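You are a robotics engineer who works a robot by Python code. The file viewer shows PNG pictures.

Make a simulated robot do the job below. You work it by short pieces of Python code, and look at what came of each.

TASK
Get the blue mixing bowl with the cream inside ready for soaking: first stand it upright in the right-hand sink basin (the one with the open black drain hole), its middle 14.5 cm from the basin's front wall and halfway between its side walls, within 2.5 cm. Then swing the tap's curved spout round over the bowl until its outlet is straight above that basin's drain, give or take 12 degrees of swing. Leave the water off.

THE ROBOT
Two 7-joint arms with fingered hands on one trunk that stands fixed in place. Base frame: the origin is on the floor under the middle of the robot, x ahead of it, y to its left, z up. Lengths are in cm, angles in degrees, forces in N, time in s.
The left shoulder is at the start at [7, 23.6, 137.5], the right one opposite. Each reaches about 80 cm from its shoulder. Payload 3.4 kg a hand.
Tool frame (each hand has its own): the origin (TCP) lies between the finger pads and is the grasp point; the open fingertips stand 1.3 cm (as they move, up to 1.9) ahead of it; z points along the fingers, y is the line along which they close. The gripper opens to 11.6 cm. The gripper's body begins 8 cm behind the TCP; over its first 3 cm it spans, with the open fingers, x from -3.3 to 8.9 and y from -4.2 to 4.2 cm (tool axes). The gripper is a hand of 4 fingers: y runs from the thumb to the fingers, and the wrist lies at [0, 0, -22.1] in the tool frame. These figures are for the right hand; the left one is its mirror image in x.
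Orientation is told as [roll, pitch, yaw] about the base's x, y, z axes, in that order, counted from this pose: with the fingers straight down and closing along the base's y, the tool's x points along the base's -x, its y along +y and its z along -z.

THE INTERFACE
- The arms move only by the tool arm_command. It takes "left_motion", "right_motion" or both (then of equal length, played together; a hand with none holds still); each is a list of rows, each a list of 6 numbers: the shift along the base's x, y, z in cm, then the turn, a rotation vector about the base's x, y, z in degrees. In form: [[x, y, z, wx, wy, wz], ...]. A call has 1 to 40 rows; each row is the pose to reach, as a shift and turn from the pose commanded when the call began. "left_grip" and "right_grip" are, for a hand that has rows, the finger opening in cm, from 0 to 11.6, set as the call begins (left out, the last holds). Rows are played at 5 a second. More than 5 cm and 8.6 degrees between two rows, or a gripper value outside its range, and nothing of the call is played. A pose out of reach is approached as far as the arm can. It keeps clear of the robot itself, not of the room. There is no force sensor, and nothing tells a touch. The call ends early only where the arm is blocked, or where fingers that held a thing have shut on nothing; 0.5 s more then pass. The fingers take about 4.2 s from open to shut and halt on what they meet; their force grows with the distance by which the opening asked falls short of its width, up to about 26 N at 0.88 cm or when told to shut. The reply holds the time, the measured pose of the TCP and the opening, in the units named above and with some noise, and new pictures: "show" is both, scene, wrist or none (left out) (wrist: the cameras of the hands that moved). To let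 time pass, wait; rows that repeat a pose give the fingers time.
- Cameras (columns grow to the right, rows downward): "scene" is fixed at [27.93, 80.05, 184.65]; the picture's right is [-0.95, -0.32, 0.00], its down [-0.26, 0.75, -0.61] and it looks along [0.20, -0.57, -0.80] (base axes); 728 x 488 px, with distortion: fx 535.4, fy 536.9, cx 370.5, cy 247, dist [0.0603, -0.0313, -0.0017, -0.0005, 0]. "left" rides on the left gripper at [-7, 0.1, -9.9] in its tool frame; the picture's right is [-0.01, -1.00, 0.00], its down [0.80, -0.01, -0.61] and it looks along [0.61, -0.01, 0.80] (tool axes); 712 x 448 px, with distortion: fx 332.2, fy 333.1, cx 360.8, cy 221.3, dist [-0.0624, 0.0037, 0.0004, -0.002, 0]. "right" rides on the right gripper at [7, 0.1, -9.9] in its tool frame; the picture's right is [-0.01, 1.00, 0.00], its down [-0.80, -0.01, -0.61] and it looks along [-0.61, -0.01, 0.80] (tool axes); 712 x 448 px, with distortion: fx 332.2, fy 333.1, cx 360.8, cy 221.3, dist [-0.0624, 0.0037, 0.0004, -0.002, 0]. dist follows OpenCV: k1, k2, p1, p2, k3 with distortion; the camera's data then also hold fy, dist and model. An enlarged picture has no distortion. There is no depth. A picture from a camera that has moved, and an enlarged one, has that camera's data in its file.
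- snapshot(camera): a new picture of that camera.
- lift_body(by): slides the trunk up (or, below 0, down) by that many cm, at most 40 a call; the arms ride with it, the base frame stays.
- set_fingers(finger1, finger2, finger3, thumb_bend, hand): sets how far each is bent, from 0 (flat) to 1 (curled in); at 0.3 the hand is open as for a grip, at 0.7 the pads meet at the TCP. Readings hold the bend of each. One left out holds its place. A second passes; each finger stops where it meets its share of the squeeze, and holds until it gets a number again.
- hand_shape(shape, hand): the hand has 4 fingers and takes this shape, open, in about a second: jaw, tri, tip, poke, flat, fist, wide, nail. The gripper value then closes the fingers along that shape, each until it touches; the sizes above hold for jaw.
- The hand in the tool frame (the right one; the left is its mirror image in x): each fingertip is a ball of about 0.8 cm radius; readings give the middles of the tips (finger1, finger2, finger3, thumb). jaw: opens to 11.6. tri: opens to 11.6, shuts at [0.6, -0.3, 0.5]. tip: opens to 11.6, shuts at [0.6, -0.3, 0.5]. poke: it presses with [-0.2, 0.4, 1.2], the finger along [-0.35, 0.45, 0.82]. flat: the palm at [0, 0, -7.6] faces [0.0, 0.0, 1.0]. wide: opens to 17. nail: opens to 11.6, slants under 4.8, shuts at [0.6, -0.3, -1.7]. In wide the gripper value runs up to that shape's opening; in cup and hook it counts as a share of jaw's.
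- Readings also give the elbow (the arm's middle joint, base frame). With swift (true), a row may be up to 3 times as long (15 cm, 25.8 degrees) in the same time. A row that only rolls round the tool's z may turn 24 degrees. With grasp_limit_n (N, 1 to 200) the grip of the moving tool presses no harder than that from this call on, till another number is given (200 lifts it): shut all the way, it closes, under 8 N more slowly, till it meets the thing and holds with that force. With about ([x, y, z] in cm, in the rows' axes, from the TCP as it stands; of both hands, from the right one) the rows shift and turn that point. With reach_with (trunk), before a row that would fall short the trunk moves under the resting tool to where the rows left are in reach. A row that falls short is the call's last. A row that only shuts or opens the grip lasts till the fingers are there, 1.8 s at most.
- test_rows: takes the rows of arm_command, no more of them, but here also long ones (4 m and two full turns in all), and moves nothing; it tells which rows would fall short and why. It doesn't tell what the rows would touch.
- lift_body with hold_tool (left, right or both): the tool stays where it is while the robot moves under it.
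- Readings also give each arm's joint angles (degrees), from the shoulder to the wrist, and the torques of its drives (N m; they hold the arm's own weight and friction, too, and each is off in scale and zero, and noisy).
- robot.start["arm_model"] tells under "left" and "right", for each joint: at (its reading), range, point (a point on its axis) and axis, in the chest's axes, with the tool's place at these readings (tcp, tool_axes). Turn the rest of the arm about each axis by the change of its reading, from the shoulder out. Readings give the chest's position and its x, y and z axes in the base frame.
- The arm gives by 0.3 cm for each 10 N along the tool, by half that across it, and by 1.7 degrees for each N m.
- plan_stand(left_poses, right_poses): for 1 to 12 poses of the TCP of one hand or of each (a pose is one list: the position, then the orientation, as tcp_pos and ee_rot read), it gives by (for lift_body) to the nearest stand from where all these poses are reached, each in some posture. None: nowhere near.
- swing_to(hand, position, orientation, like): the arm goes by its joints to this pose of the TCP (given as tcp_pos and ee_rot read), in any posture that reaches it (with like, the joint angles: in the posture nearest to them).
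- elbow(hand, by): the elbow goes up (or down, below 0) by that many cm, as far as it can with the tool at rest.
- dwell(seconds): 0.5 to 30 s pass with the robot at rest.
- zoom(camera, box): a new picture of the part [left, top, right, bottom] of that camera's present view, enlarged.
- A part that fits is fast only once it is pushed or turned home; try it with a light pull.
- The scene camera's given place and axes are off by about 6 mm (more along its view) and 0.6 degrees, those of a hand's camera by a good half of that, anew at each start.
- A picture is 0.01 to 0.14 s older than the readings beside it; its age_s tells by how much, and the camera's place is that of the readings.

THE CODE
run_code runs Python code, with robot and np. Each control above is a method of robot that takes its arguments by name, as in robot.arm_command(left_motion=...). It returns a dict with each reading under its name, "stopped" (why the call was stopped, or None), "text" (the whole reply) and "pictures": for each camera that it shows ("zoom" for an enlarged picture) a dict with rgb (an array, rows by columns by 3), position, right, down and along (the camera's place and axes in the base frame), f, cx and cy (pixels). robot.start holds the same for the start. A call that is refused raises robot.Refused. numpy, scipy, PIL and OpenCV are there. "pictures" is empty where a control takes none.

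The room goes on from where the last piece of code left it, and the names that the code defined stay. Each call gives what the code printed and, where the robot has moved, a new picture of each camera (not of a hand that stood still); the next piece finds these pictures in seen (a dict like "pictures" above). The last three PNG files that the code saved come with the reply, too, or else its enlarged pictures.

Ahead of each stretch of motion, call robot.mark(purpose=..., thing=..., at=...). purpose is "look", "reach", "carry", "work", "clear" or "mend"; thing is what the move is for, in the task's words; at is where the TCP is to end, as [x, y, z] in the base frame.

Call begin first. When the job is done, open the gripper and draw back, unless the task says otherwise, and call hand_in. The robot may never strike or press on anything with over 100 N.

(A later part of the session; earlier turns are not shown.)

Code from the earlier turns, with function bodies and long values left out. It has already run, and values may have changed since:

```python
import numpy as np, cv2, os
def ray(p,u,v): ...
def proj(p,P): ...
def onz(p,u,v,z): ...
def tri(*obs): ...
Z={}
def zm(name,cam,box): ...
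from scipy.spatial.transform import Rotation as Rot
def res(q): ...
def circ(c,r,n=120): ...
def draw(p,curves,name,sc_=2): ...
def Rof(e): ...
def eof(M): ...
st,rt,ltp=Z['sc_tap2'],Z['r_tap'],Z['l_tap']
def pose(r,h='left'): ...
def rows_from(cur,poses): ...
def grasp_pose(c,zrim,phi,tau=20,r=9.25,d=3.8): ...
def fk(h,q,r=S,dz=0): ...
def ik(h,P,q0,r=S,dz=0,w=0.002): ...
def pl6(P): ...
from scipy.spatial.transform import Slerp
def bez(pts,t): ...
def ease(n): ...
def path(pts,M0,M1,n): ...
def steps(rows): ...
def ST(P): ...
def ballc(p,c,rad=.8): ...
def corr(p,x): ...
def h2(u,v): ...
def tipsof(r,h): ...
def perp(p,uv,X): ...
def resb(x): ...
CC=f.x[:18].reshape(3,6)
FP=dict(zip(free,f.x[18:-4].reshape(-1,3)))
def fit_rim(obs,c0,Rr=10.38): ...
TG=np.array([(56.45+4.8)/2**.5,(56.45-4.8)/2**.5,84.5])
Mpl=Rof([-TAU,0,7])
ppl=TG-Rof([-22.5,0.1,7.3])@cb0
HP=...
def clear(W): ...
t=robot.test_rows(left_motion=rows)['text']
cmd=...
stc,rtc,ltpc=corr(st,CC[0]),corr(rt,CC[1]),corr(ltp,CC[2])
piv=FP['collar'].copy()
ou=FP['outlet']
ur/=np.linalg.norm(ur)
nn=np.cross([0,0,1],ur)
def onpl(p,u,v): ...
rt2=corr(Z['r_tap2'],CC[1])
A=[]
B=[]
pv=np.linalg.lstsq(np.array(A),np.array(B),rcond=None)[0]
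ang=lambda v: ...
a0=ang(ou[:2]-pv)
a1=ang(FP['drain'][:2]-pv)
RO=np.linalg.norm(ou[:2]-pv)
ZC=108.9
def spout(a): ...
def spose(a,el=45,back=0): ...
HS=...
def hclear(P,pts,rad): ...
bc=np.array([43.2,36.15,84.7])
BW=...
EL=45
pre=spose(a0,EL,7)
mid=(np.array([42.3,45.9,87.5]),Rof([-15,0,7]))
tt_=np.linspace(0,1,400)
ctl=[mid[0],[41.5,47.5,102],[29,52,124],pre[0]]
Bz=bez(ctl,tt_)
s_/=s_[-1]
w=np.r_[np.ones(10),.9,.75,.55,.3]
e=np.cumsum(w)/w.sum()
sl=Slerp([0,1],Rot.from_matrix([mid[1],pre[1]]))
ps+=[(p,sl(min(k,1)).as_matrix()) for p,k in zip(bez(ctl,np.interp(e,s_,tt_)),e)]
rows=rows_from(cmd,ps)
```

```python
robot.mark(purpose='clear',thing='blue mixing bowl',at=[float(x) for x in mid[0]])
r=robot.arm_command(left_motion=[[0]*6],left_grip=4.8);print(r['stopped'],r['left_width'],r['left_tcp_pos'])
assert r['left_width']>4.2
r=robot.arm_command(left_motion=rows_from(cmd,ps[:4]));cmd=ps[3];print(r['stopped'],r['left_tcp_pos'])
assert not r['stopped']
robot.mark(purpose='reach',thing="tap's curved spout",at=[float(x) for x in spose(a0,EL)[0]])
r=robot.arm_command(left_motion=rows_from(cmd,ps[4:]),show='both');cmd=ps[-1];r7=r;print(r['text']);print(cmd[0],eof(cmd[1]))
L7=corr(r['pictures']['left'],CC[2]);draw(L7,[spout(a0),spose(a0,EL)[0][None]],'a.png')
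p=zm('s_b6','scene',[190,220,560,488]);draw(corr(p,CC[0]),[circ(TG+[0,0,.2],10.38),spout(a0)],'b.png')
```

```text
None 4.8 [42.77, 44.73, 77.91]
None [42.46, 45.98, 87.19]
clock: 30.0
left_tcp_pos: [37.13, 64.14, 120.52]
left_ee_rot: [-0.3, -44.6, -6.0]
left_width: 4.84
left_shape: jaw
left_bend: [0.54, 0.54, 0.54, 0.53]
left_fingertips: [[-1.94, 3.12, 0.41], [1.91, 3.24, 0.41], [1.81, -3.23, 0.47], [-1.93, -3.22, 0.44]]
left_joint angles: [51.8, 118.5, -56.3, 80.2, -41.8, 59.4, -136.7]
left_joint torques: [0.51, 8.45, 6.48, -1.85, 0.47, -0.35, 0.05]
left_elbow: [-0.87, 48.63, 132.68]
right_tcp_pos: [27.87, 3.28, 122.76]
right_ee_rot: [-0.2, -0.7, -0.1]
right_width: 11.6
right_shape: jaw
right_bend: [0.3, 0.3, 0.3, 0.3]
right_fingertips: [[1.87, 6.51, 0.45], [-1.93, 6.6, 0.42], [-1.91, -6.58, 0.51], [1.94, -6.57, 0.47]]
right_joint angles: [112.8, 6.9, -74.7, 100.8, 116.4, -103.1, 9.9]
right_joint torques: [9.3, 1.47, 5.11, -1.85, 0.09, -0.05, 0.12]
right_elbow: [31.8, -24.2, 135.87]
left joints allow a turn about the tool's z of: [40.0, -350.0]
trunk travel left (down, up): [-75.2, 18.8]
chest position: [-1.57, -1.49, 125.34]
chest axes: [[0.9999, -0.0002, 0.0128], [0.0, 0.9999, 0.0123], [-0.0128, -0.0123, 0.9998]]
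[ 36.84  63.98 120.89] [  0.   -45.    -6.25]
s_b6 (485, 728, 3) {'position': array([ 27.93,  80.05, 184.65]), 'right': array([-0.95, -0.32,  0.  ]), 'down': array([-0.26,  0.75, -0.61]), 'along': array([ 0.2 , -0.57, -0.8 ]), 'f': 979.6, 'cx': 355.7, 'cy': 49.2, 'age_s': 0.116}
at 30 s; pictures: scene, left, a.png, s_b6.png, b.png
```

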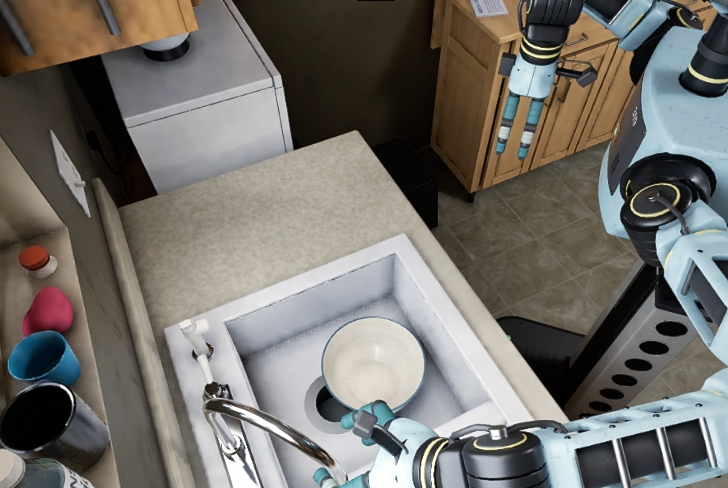

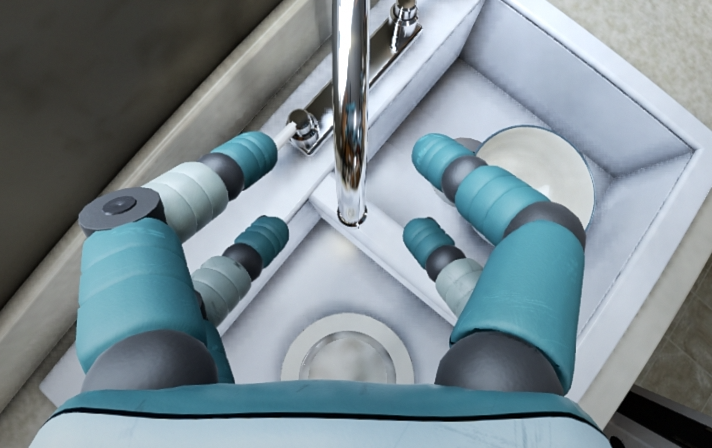

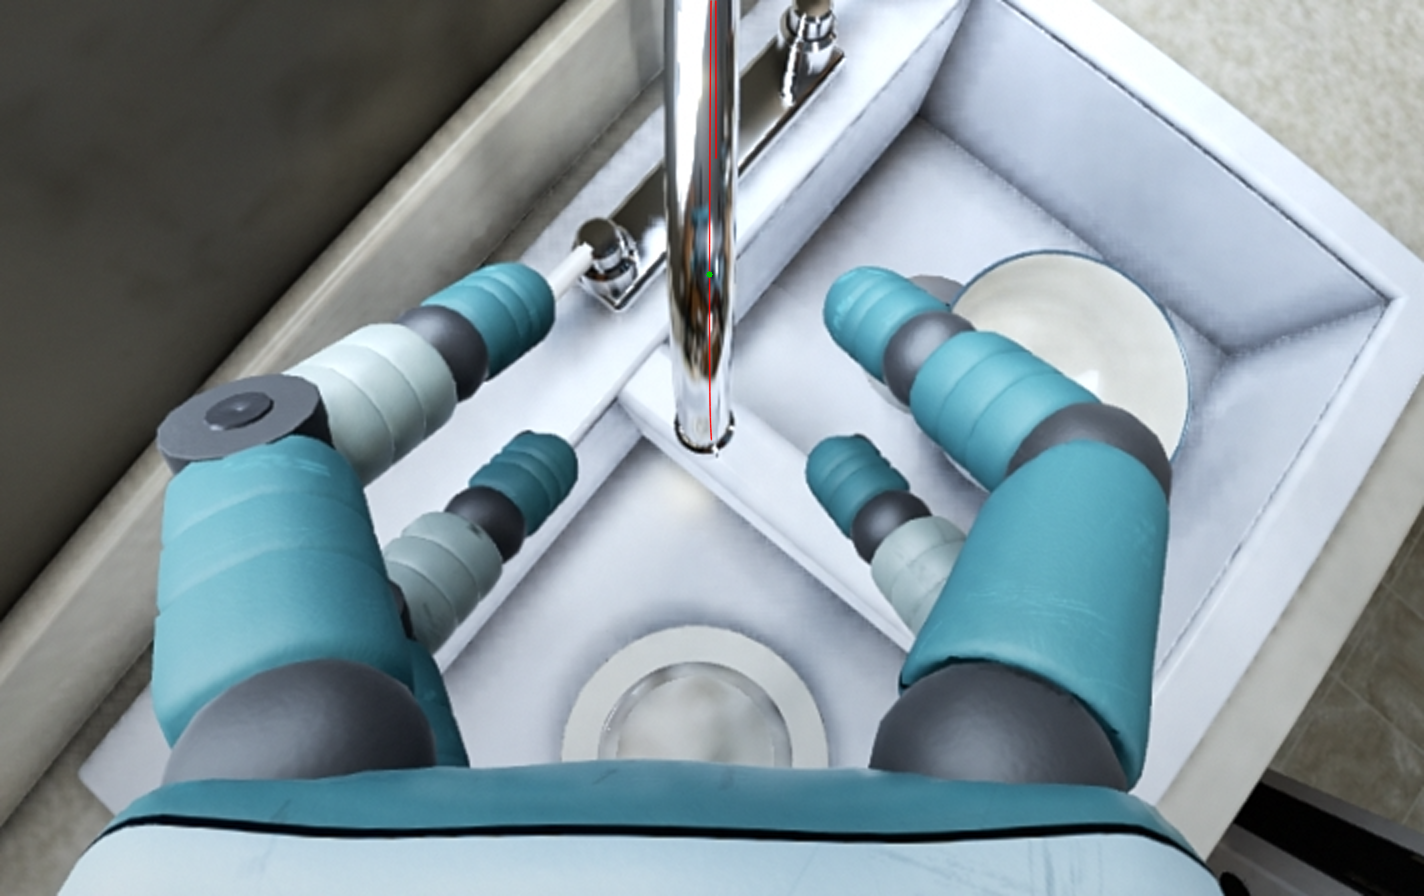

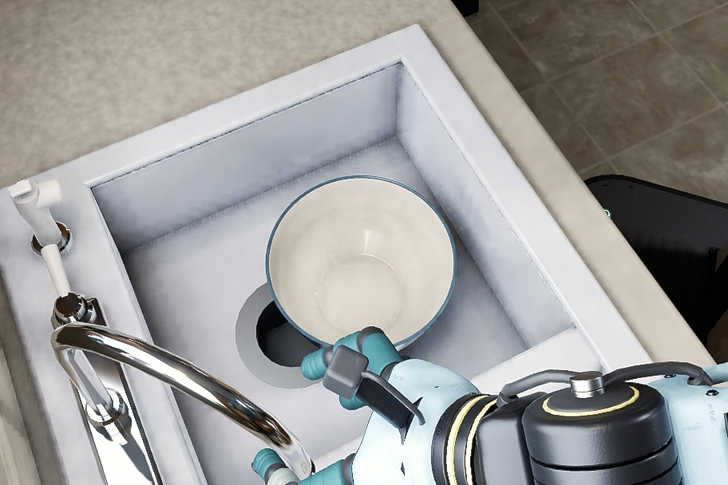

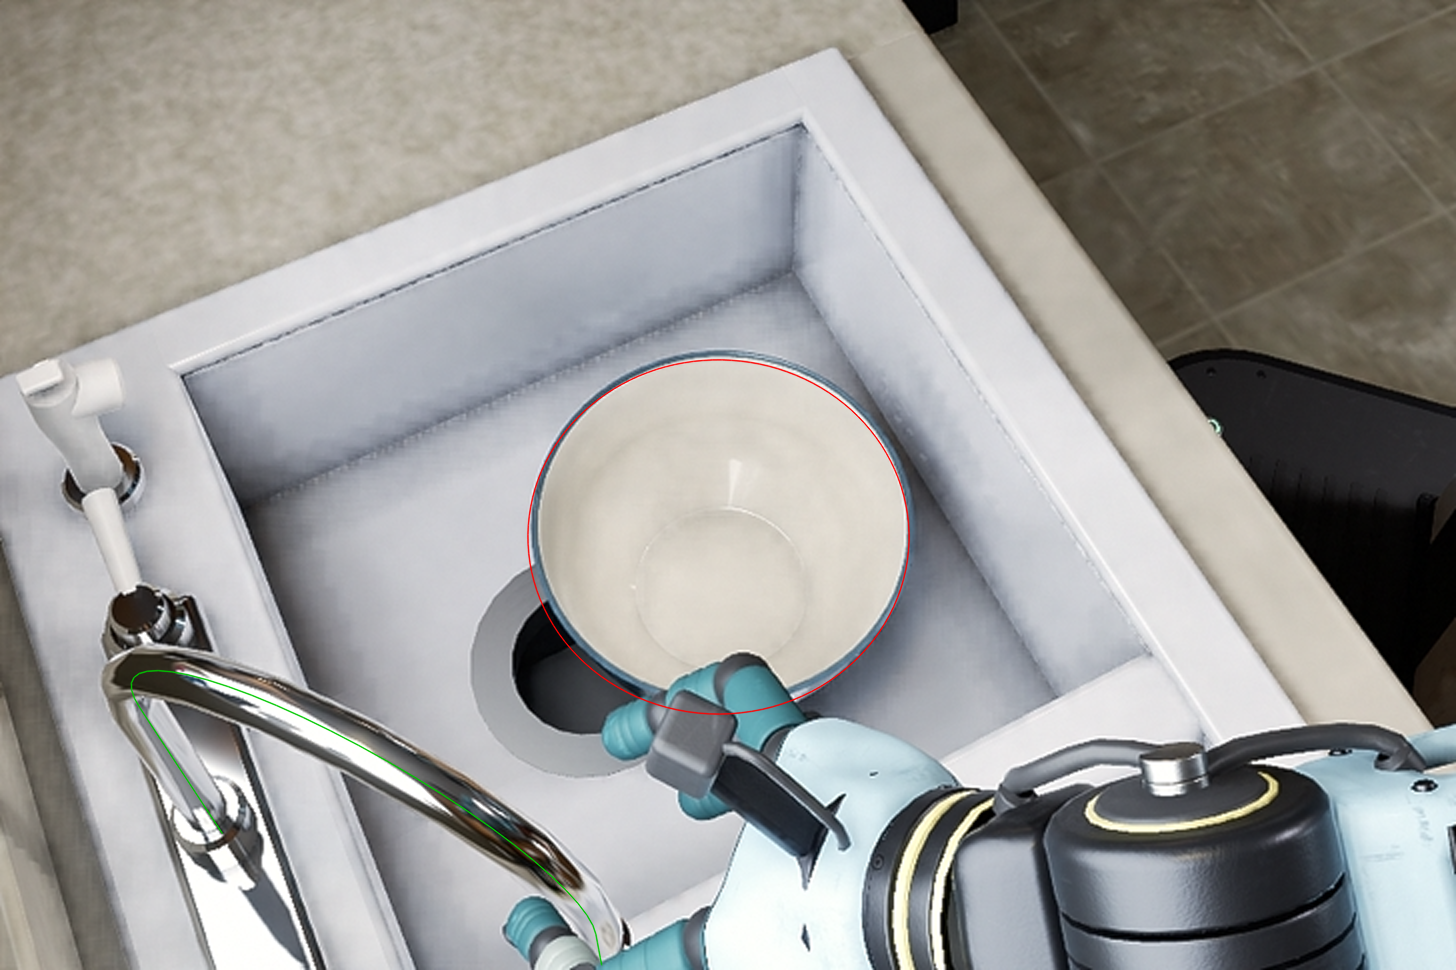

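```python
pv=np.array([58.6,61.7]);BK=.35
gs=spose(a0,EL,BK)
ps=path([cmd[0],gs[0]],cmd[1],gs[1],5);rows=rows_from(cmd,ps)
sw=[spose(a0+(a1-a0)*k,EL,BK) for k in ease(20)]
t=robot.test_rows(left_motion=rows+rows_from(cmd,sw+[spose(a1,EL,12)]))['text'];print(t)
if t.startswith('every'):
    robot.mark(purpose='reach',thing="tap's curved spout",at=[float(x) for x in gs[0]])
    r=robot.arm_command(left_motion=rows);cmd=gs;print(r['stopped'],r['left_tcp_pos'],gs[0],r['left_joint torques'])
    r=robot.arm_command(left_motion=[[0]*6],left_grip=0,grasp_limit_n=14,show='both');r8=r;print(r['text'])
```

```text
every row is in reach
left fingertips at the last pose, as now bent (base frame): [[45.3, 41.8, 125.3], [44.1, 39.4, 122.6], [49.9, 36.6, 122.5], [51.1, 39.0, 125.3]]
None [41.71, 63.55, 116.07] [ 41.46  63.58 116.19] [1.51, 8.84, 6.36, -2.18, 0.41, -0.46, 0.03]
clock: 34.4
left_tcp_pos: [41.63, 63.69, 115.88]
left_ee_rot: [-0.1, -44.7, -6.0]
left_width: 1.74
left_shape: jaw
left_bend: [0.66, 0.66, 0.65, 0.64]
left_fingertips: [[-1.91, 1.43, 0.46], [1.96, 1.33, 0.4], [1.88, -1.52, 0.36], [-1.94, -1.52, 0.35]]
left_joint angles: [48.7, 110.9, -56.6, 78.8, -45.1, 52.7, -135.2]
left_joint torques: [2.73, 10.18, 5.99, -1.66, 0.47, -0.26, 0.04]
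left_elbow: [2.14, 49.98, 130.55]
right_tcp_pos: [27.9, 3.42, 122.78]
right_ee_rot: [-0.4, -0.7, -0.1]
right_width: 11.6
right_shape: jaw
right_bend: [0.3, 0.3, 0.3, 0.3]
right_fingertips: [[1.87, 6.51, 0.45], [-1.93, 6.6, 0.42], [-1.91, -6.58, 0.51], [1.94, -6.57, 0.47]]
right_joint angles: [112.9, 6.9, -74.6, 101.0, 116.5, -103.1, 10.1]
right_joint torques: [9.15, 1.5, 5.22, -2.03, 0.1, -0.02, 0.15]
right_elbow: [32.29, -24.25, 135.88]
left joints allow a turn about the tool's z of: [40.0, -360.0]
trunk travel left (down, up): [-75.2, 18.8]
chest position: [-1.45, -1.45, 125.32]
chest axes: [[0.9999, -0.0003, 0.0117], [0.0001, 0.9999, 0.0117], [-0.0117, -0.0117, 0.9999]]
at 34 s; pictures: scene, left
```

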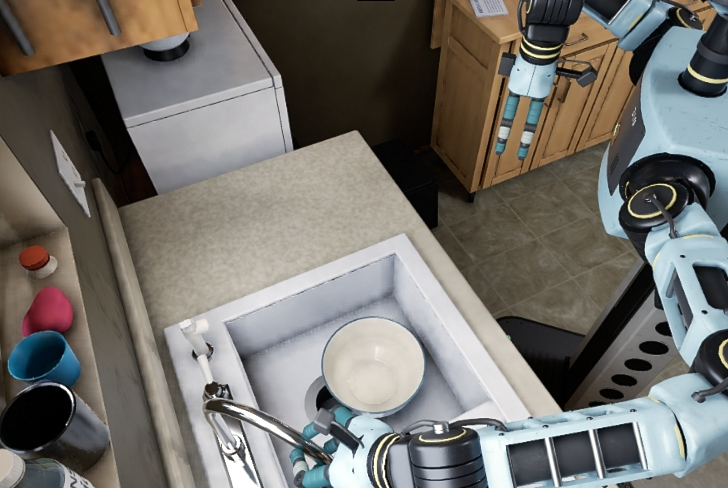

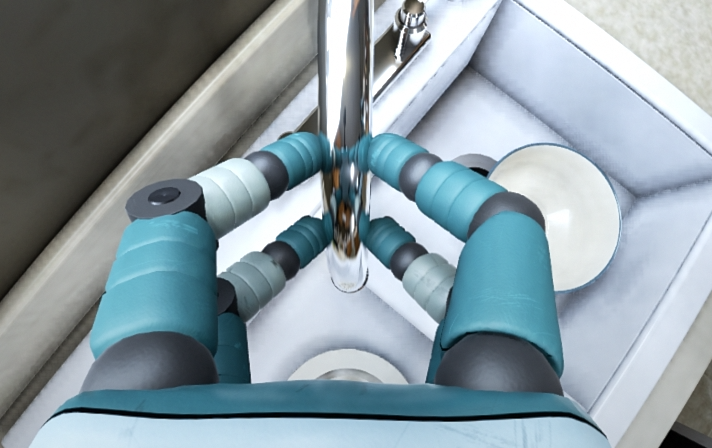

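```python
rows=rows_from(cmd,sw);print(steps(rows))
robot.mark(purpose='work',thing="tap's curved spout",at=[float(x) for x in sw[-1][0]])
r=robot.arm_command(left_motion=rows,show='both');cmd=sw[-1];r9=r;print(r['text']);print(cmd[0],eof(cmd[1]),ang(pose(r)[0][:2]-pv),a1)
L9=corr(r['pictures']['left'],CC[2]);dl=np.array([FP['drain'],FP['drain']+[0,0,30]]);draw(L9,[spout(a1),dl,circ(FP['drain'],6.7)],'a.png')
p=zm('s_b7','scene',[150,220,520,488]);draw(corr(p,CC[0]),[spout(a1),dl],'b.png')
```

```text
(np.float64(1.392457515658976), np.float64(4.628504240368365))
clock: 39.0
left_tcp_pos: [50.93, 46.46, 115.95]
left_ee_rot: [0.0, -45.0, 64.0]
left_width: 1.71
left_shape: jaw
left_bend: [0.66, 0.65, 0.66, 0.64]
left_fingertips: [[-1.91, 1.43, 0.46], [1.95, 1.53, 0.39], [1.96, -1.39, 0.41], [-1.85, -1.44, 0.38]]
left_joint angles: [-26.7, 135.8, 13.8, 103.2, -99.8, 68.9, 14.7]
left_joint torques: [10.09, 8.21, 5.67, -6.45, -1.99, 0.55, 0.09]
left_elbow: [18.81, 42.19, 141.2]
right_tcp_pos: [28.02, 3.33, 122.67]
right_ee_rot: [-0.3, -0.7, -0.1]
right_width: 11.6
right_shape: jaw
right_bend: [0.3, 0.3, 0.3, 0.3]
right_fingertips: [[1.87, 6.51, 0.45], [-1.93, 6.6, 0.42], [-1.91, -6.58, 0.51], [1.94, -6.57, 0.47]]
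right_joint angles: [113.0, 6.6, -74.6, 100.8, 116.5, -103.1, 10.2]
right_joint torques: [8.74, 0.64, 4.78, -2.42, 0.04, -0.06, 0.06]
right_elbow: [32.02, -24.02, 136.12]
left joints allow a turn about the tool's z of: [180.0, -160.0]
trunk travel left (down, up): [-75.2, 18.8]
chest position: [-1.48, -1.58, 125.48]
chest axes: [[0.9999, -0.0003, 0.0117], [0.0001, 0.9999, 0.0132], [-0.0117, -0.0132, 0.9998]]
[ 50.98  46.23 116.19] [ -0.   -45.    63.79] 243.2847636373652 243.79000348270006
s_b7 (485, 728, 3) {'position': array([ 27.93,  80.05, 184.65]), 'right': array([-0.95, -0.32,  0.  ]), 'down': array([-0.26,  0.75, -0.61]), 'along': array([ 0.2 , -0.57, -0.8 ]), 'f': 980.2, 'cx': 427.5, 'cy': 49.1, 'age_s': 0.116}
at 39 s; pictures: scene, left, a.png, s_b7.png, b.png
```

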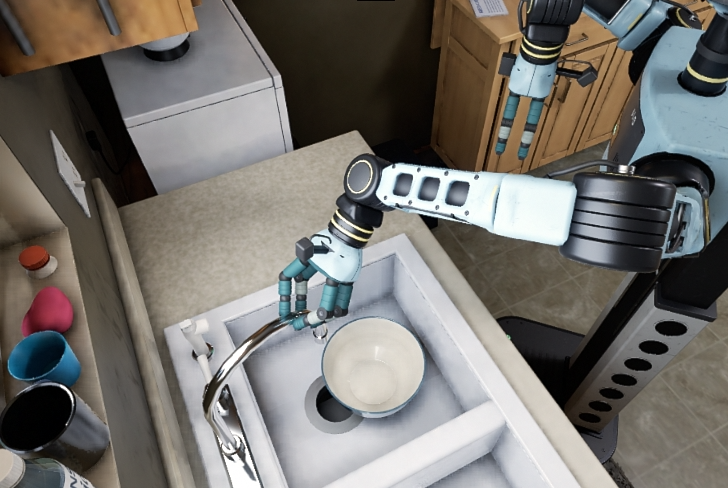

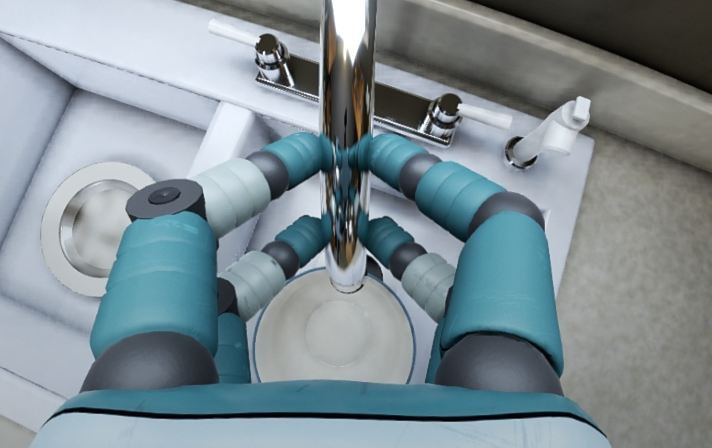

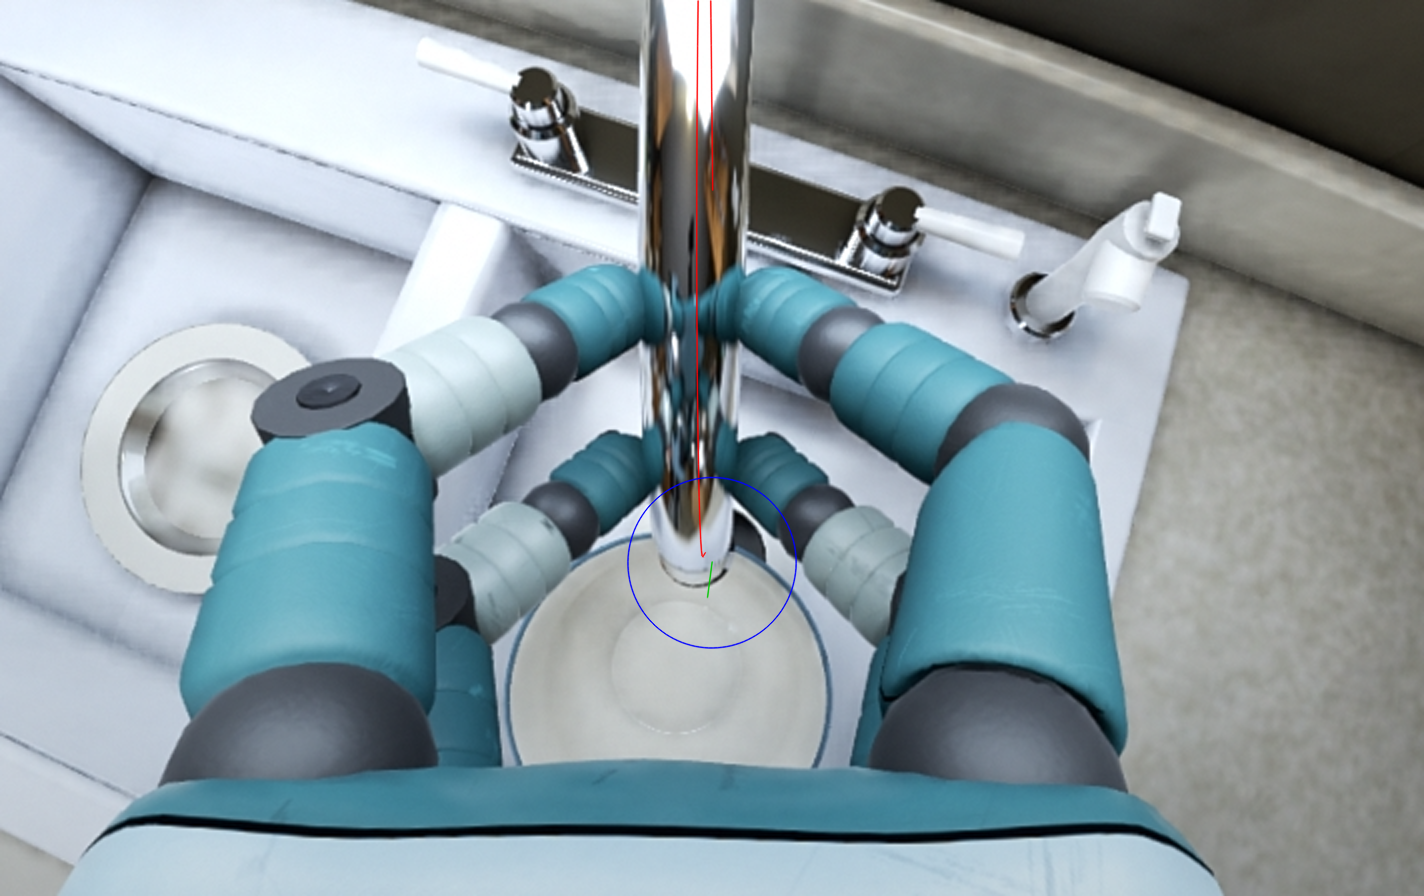

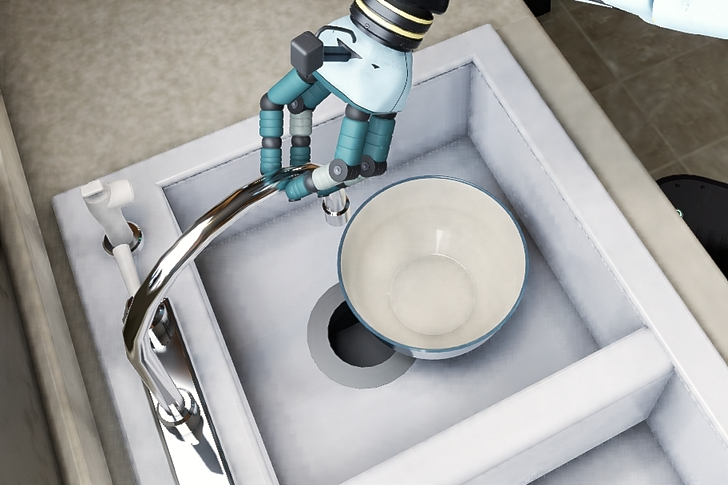

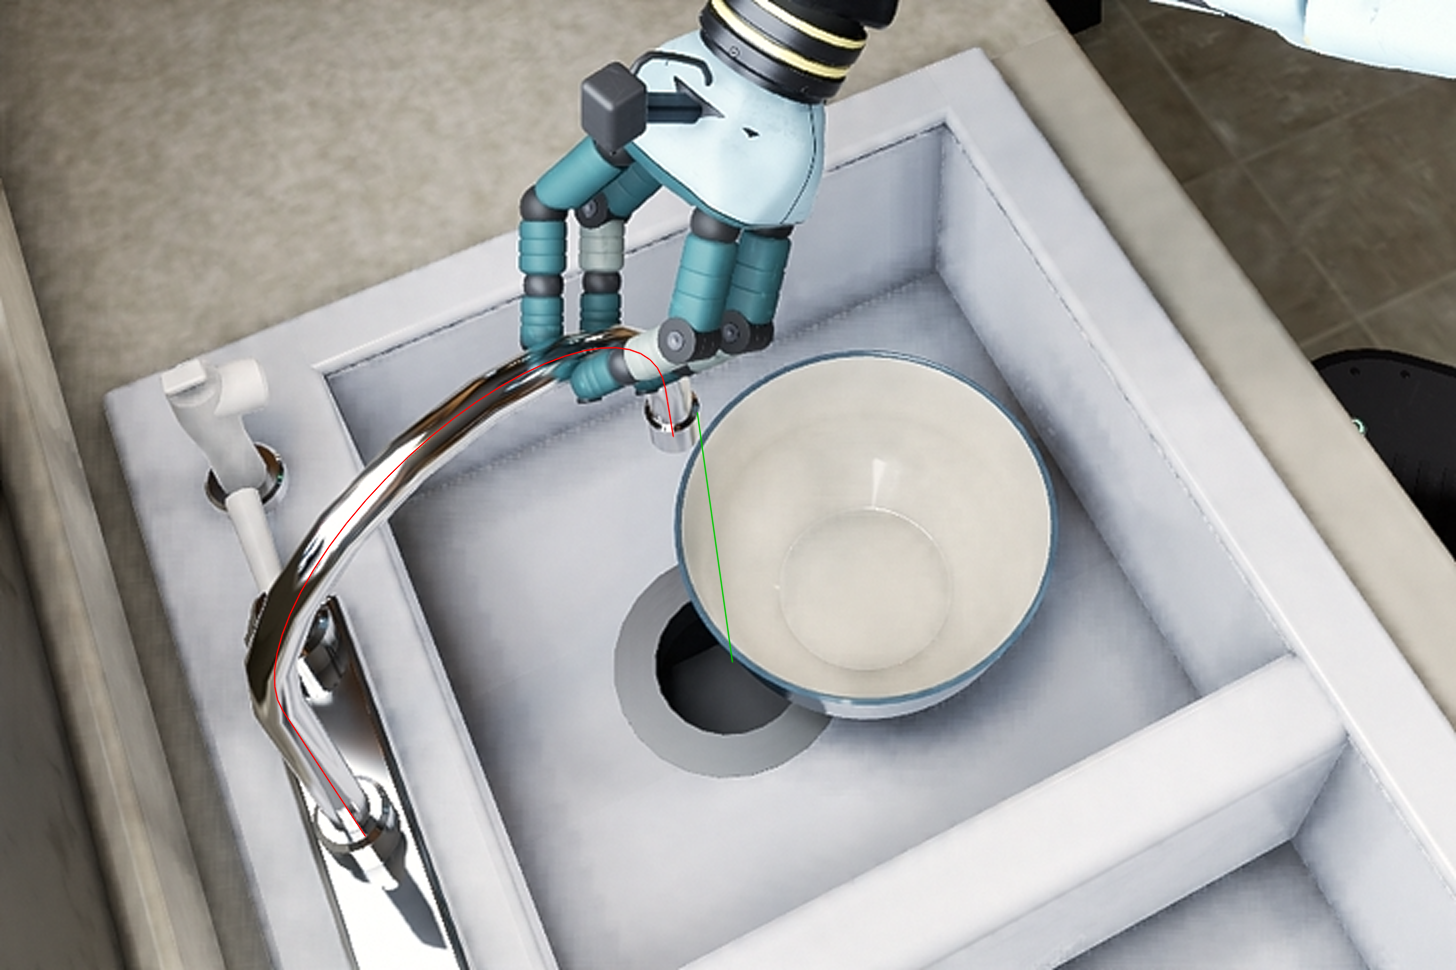

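```python
end=spose(a1,EL,13);end=(end[0]+[-2,0,-1],end[1])
ps=path([cmd[0],spose(a1,EL,7)[0],end[0]],cmd[1],end[1],7);rows=rows_from(cmd,ps)
t=robot.test_rows(left_motion=rows)['text'];print(t,[hclear(P,spout(a1),1.1) for P in ps])
if t.startswith('every'):
    robot.mark(purpose='clear',thing="tap's curved spout",at=[float(x) for x in end[0]])
    r=robot.arm_command(left_motion=[[0]*6],left_grip=5);print(r['left_width'],r['left_tcp_pos'])
    assert r['left_width']>4
    r=robot.arm_command(left_motion=rows,left_grip=9,show='both');cmd=end;r10=r;print(r['text'])
    zm('s_end','scene',[150,220,520,488]);zm('l_end','left',[180,0,560,330]);zm('r_end','right',[440,40,712,300])
```

```text
every row is in reach
left fingertips at the last pose, as now bent (base frame): [[44.6, 40.3, 125.0], [43.3, 38.0, 122.3], [46.0, 36.7, 122.3], [47.2, 39.1, 125.0]] [1.5, 2.4, 4.0, 6.0, 8.0, 9.6, 10.6]
4.94 [51.22, 46.35, 116.06]
clock: 42.8
left_tcp_pos: [45.12, 38.32, 123.76]
left_ee_rot: [-0.2, -45.1, 63.8]
left_width: 8.99
left_shape: jaw
left_bend: [0.39, 0.39, 0.39, 0.39]
left_fingertips: [[-1.94, 5.28, 0.49], [1.97, 5.26, 0.56], [1.92, -5.33, 0.58], [-1.86, -5.35, 0.54]]
left_joint angles: [-15.3, 133.8, 26.0, 115.7, -92.7, 88.0, 16.7]
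left_joint torques: [6.3, 5.79, 4.88, -4.11, -0.51, 0.29, 0.0]
left_elbow: [14.69, 42.37, 142.89]
right_tcp_pos: [28.02, 3.32, 122.65]
right_ee_rot: [-0.4, -0.7, -0.1]
right_width: 11.6
right_shape: jaw
right_bend: [0.3, 0.3, 0.3, 0.3]
right_fingertips: [[1.87, 6.51, 0.45], [-1.93, 6.6, 0.42], [-1.91, -6.58, 0.51], [1.94, -6.57, 0.47]]
right_joint angles: [113.0, 6.4, -74.7, 100.3, 116.5, -103.2, 9.9]
right_joint torques: [9.11, 0.71, 4.89, -2.26, 0.02, -0.06, 0.09]
right_elbow: [32.35, -23.64, 136.0]
left joints allow a turn about the tool's z of: [190.0, -150.0]
trunk travel left (down, up): [-75.2, 18.8]
chest position: [-1.64, -1.67, 125.29]
chest axes: [[0.9999, -0.0002, 0.0128], [0.0, 0.9999, 0.014], [-0.0128, -0.014, 0.9998]]
s_end (485, 728, 3) {'position': array([ 27.93,  80.05, 184.65]), 'right': array([-0.95, -0.32,  0.  ]), 'down': array([-0.26,  0.75, -0.61]), 'along': array([ 0.2 , -0.57, -0.8 ]), 'f': 980.2, 'cx': 427.5, 'cy': 49.1, 'age_s': 0.118}
l_end (449, 712, 3) {'position': array([ 44.3 ,  36.65, 135.96]), 'right': array([ 0.9 , -0.44,  0.01]), 'down': array([-0.43, -0.89, -0.13]), 'along': array([ 0.07,  0.12, -0.99]), 'f': 431.1, 'cx': 341.1, 'cy': 303.6, 'age_s': 0.093}
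r_end (449, 712, 3) {'position': array([ 20.79,   3.45, 132.51]), 'right': array([ 0.01,  1.  , -0.01]), 'down': array([ 0.79, -0.01,  0.62]), 'along': array([ 0.62, -0.01, -0.79]), 'f': 518.4, 'cx': 72.3, 'cy': 315.4, 'age_s': 0.104}
at 43 s; pictures: scene, left, s_end.png, l_end.png, r_end.png
```

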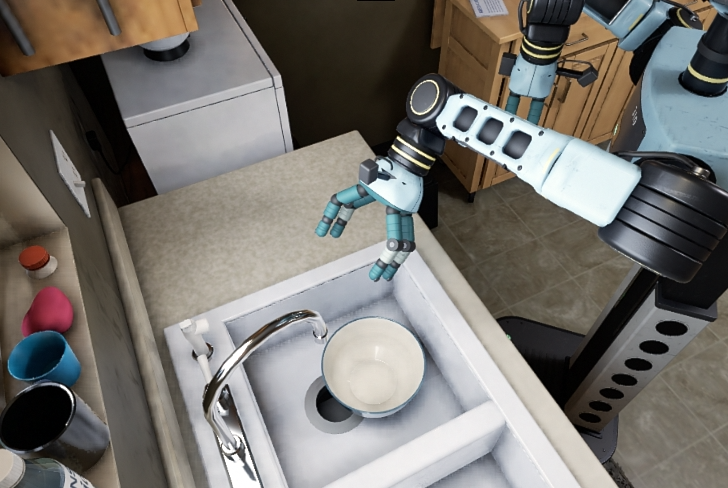

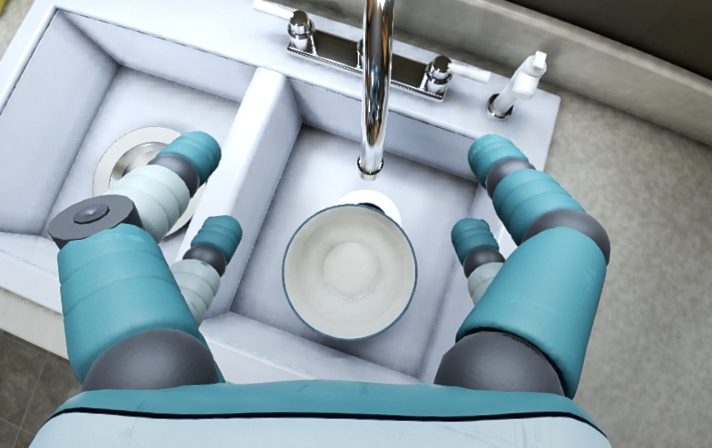

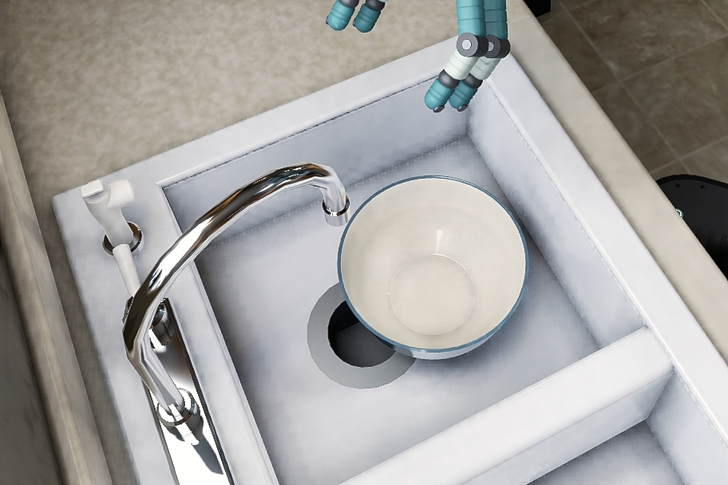

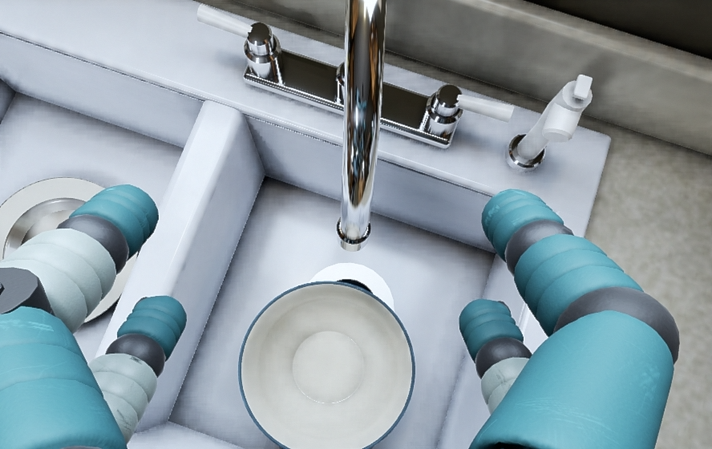

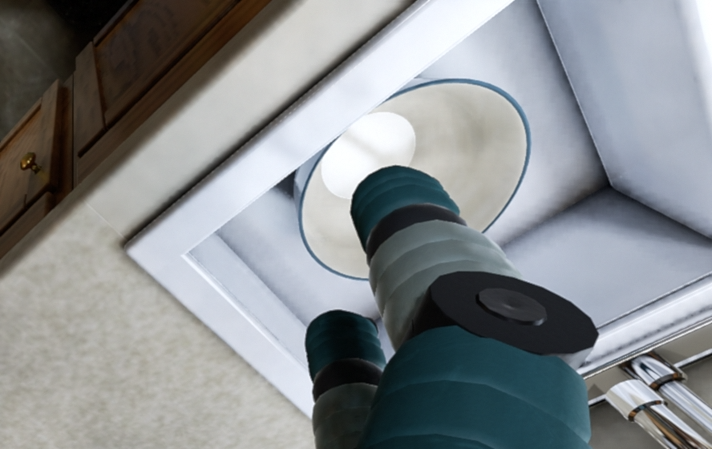

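```python
se,le,re_=corr(Z['s_end'],CC[0]),corr(Z['l_end'],CC[2]),corr(Z['r_end'],CC[1]);LE=corr(r10['pictures']['left'],CC[2])
c,n,e=fit_rim([(se,[(337,262),(432,175),(529,260),(435,353),(365,200),(500,200),(366,327)]),(LE,[(282,272),(350,204),(418,271),(350,341)]),(re_,[(298,215),(455,78),(531,140),(350,279),(485,233)])],[43,36,85])
q=ST(c);print('bowl',c,n,e,'from front',q[0]-41.95,'off middle',q[1]+4.8)
print([ST(onz(LE,u,v,74.5)) for u,v in[(229,310),(303,124),(330,346),(479,184)]])
o,e=tri((se,336,207),(le,353,232));print(o,e,ang(o[:2]-pv),ang(FP['drain'][:2]-pv),np.linalg.norm(o[:2]-c[:2]),np.linalg.norm(o[:2]-FP['drain'][:2]))
```

```text
bowl [43.26 35.96 84.71] [-0.02  0.    1.  ] 0.24585096024147063 from front 14.066761890082887 off middle -0.36206221665259086
[array([42.03, 13.44, 74.5 ]), array([79.69, 13.17, 74.5 ]), array([42.22, -6.06, 74.5 ]), array([ 79.7 , -22.98,  74.5 ])]
[ 49.64  43.88 106.72] [0.02, 0.02] 243.30648316485025 244.04067434624773 10.17034892776081 1.542491372278353
at 43 s; pictures: none, as the robot has not moved
```

Request:
hand_in()

```text
Handed in.
```

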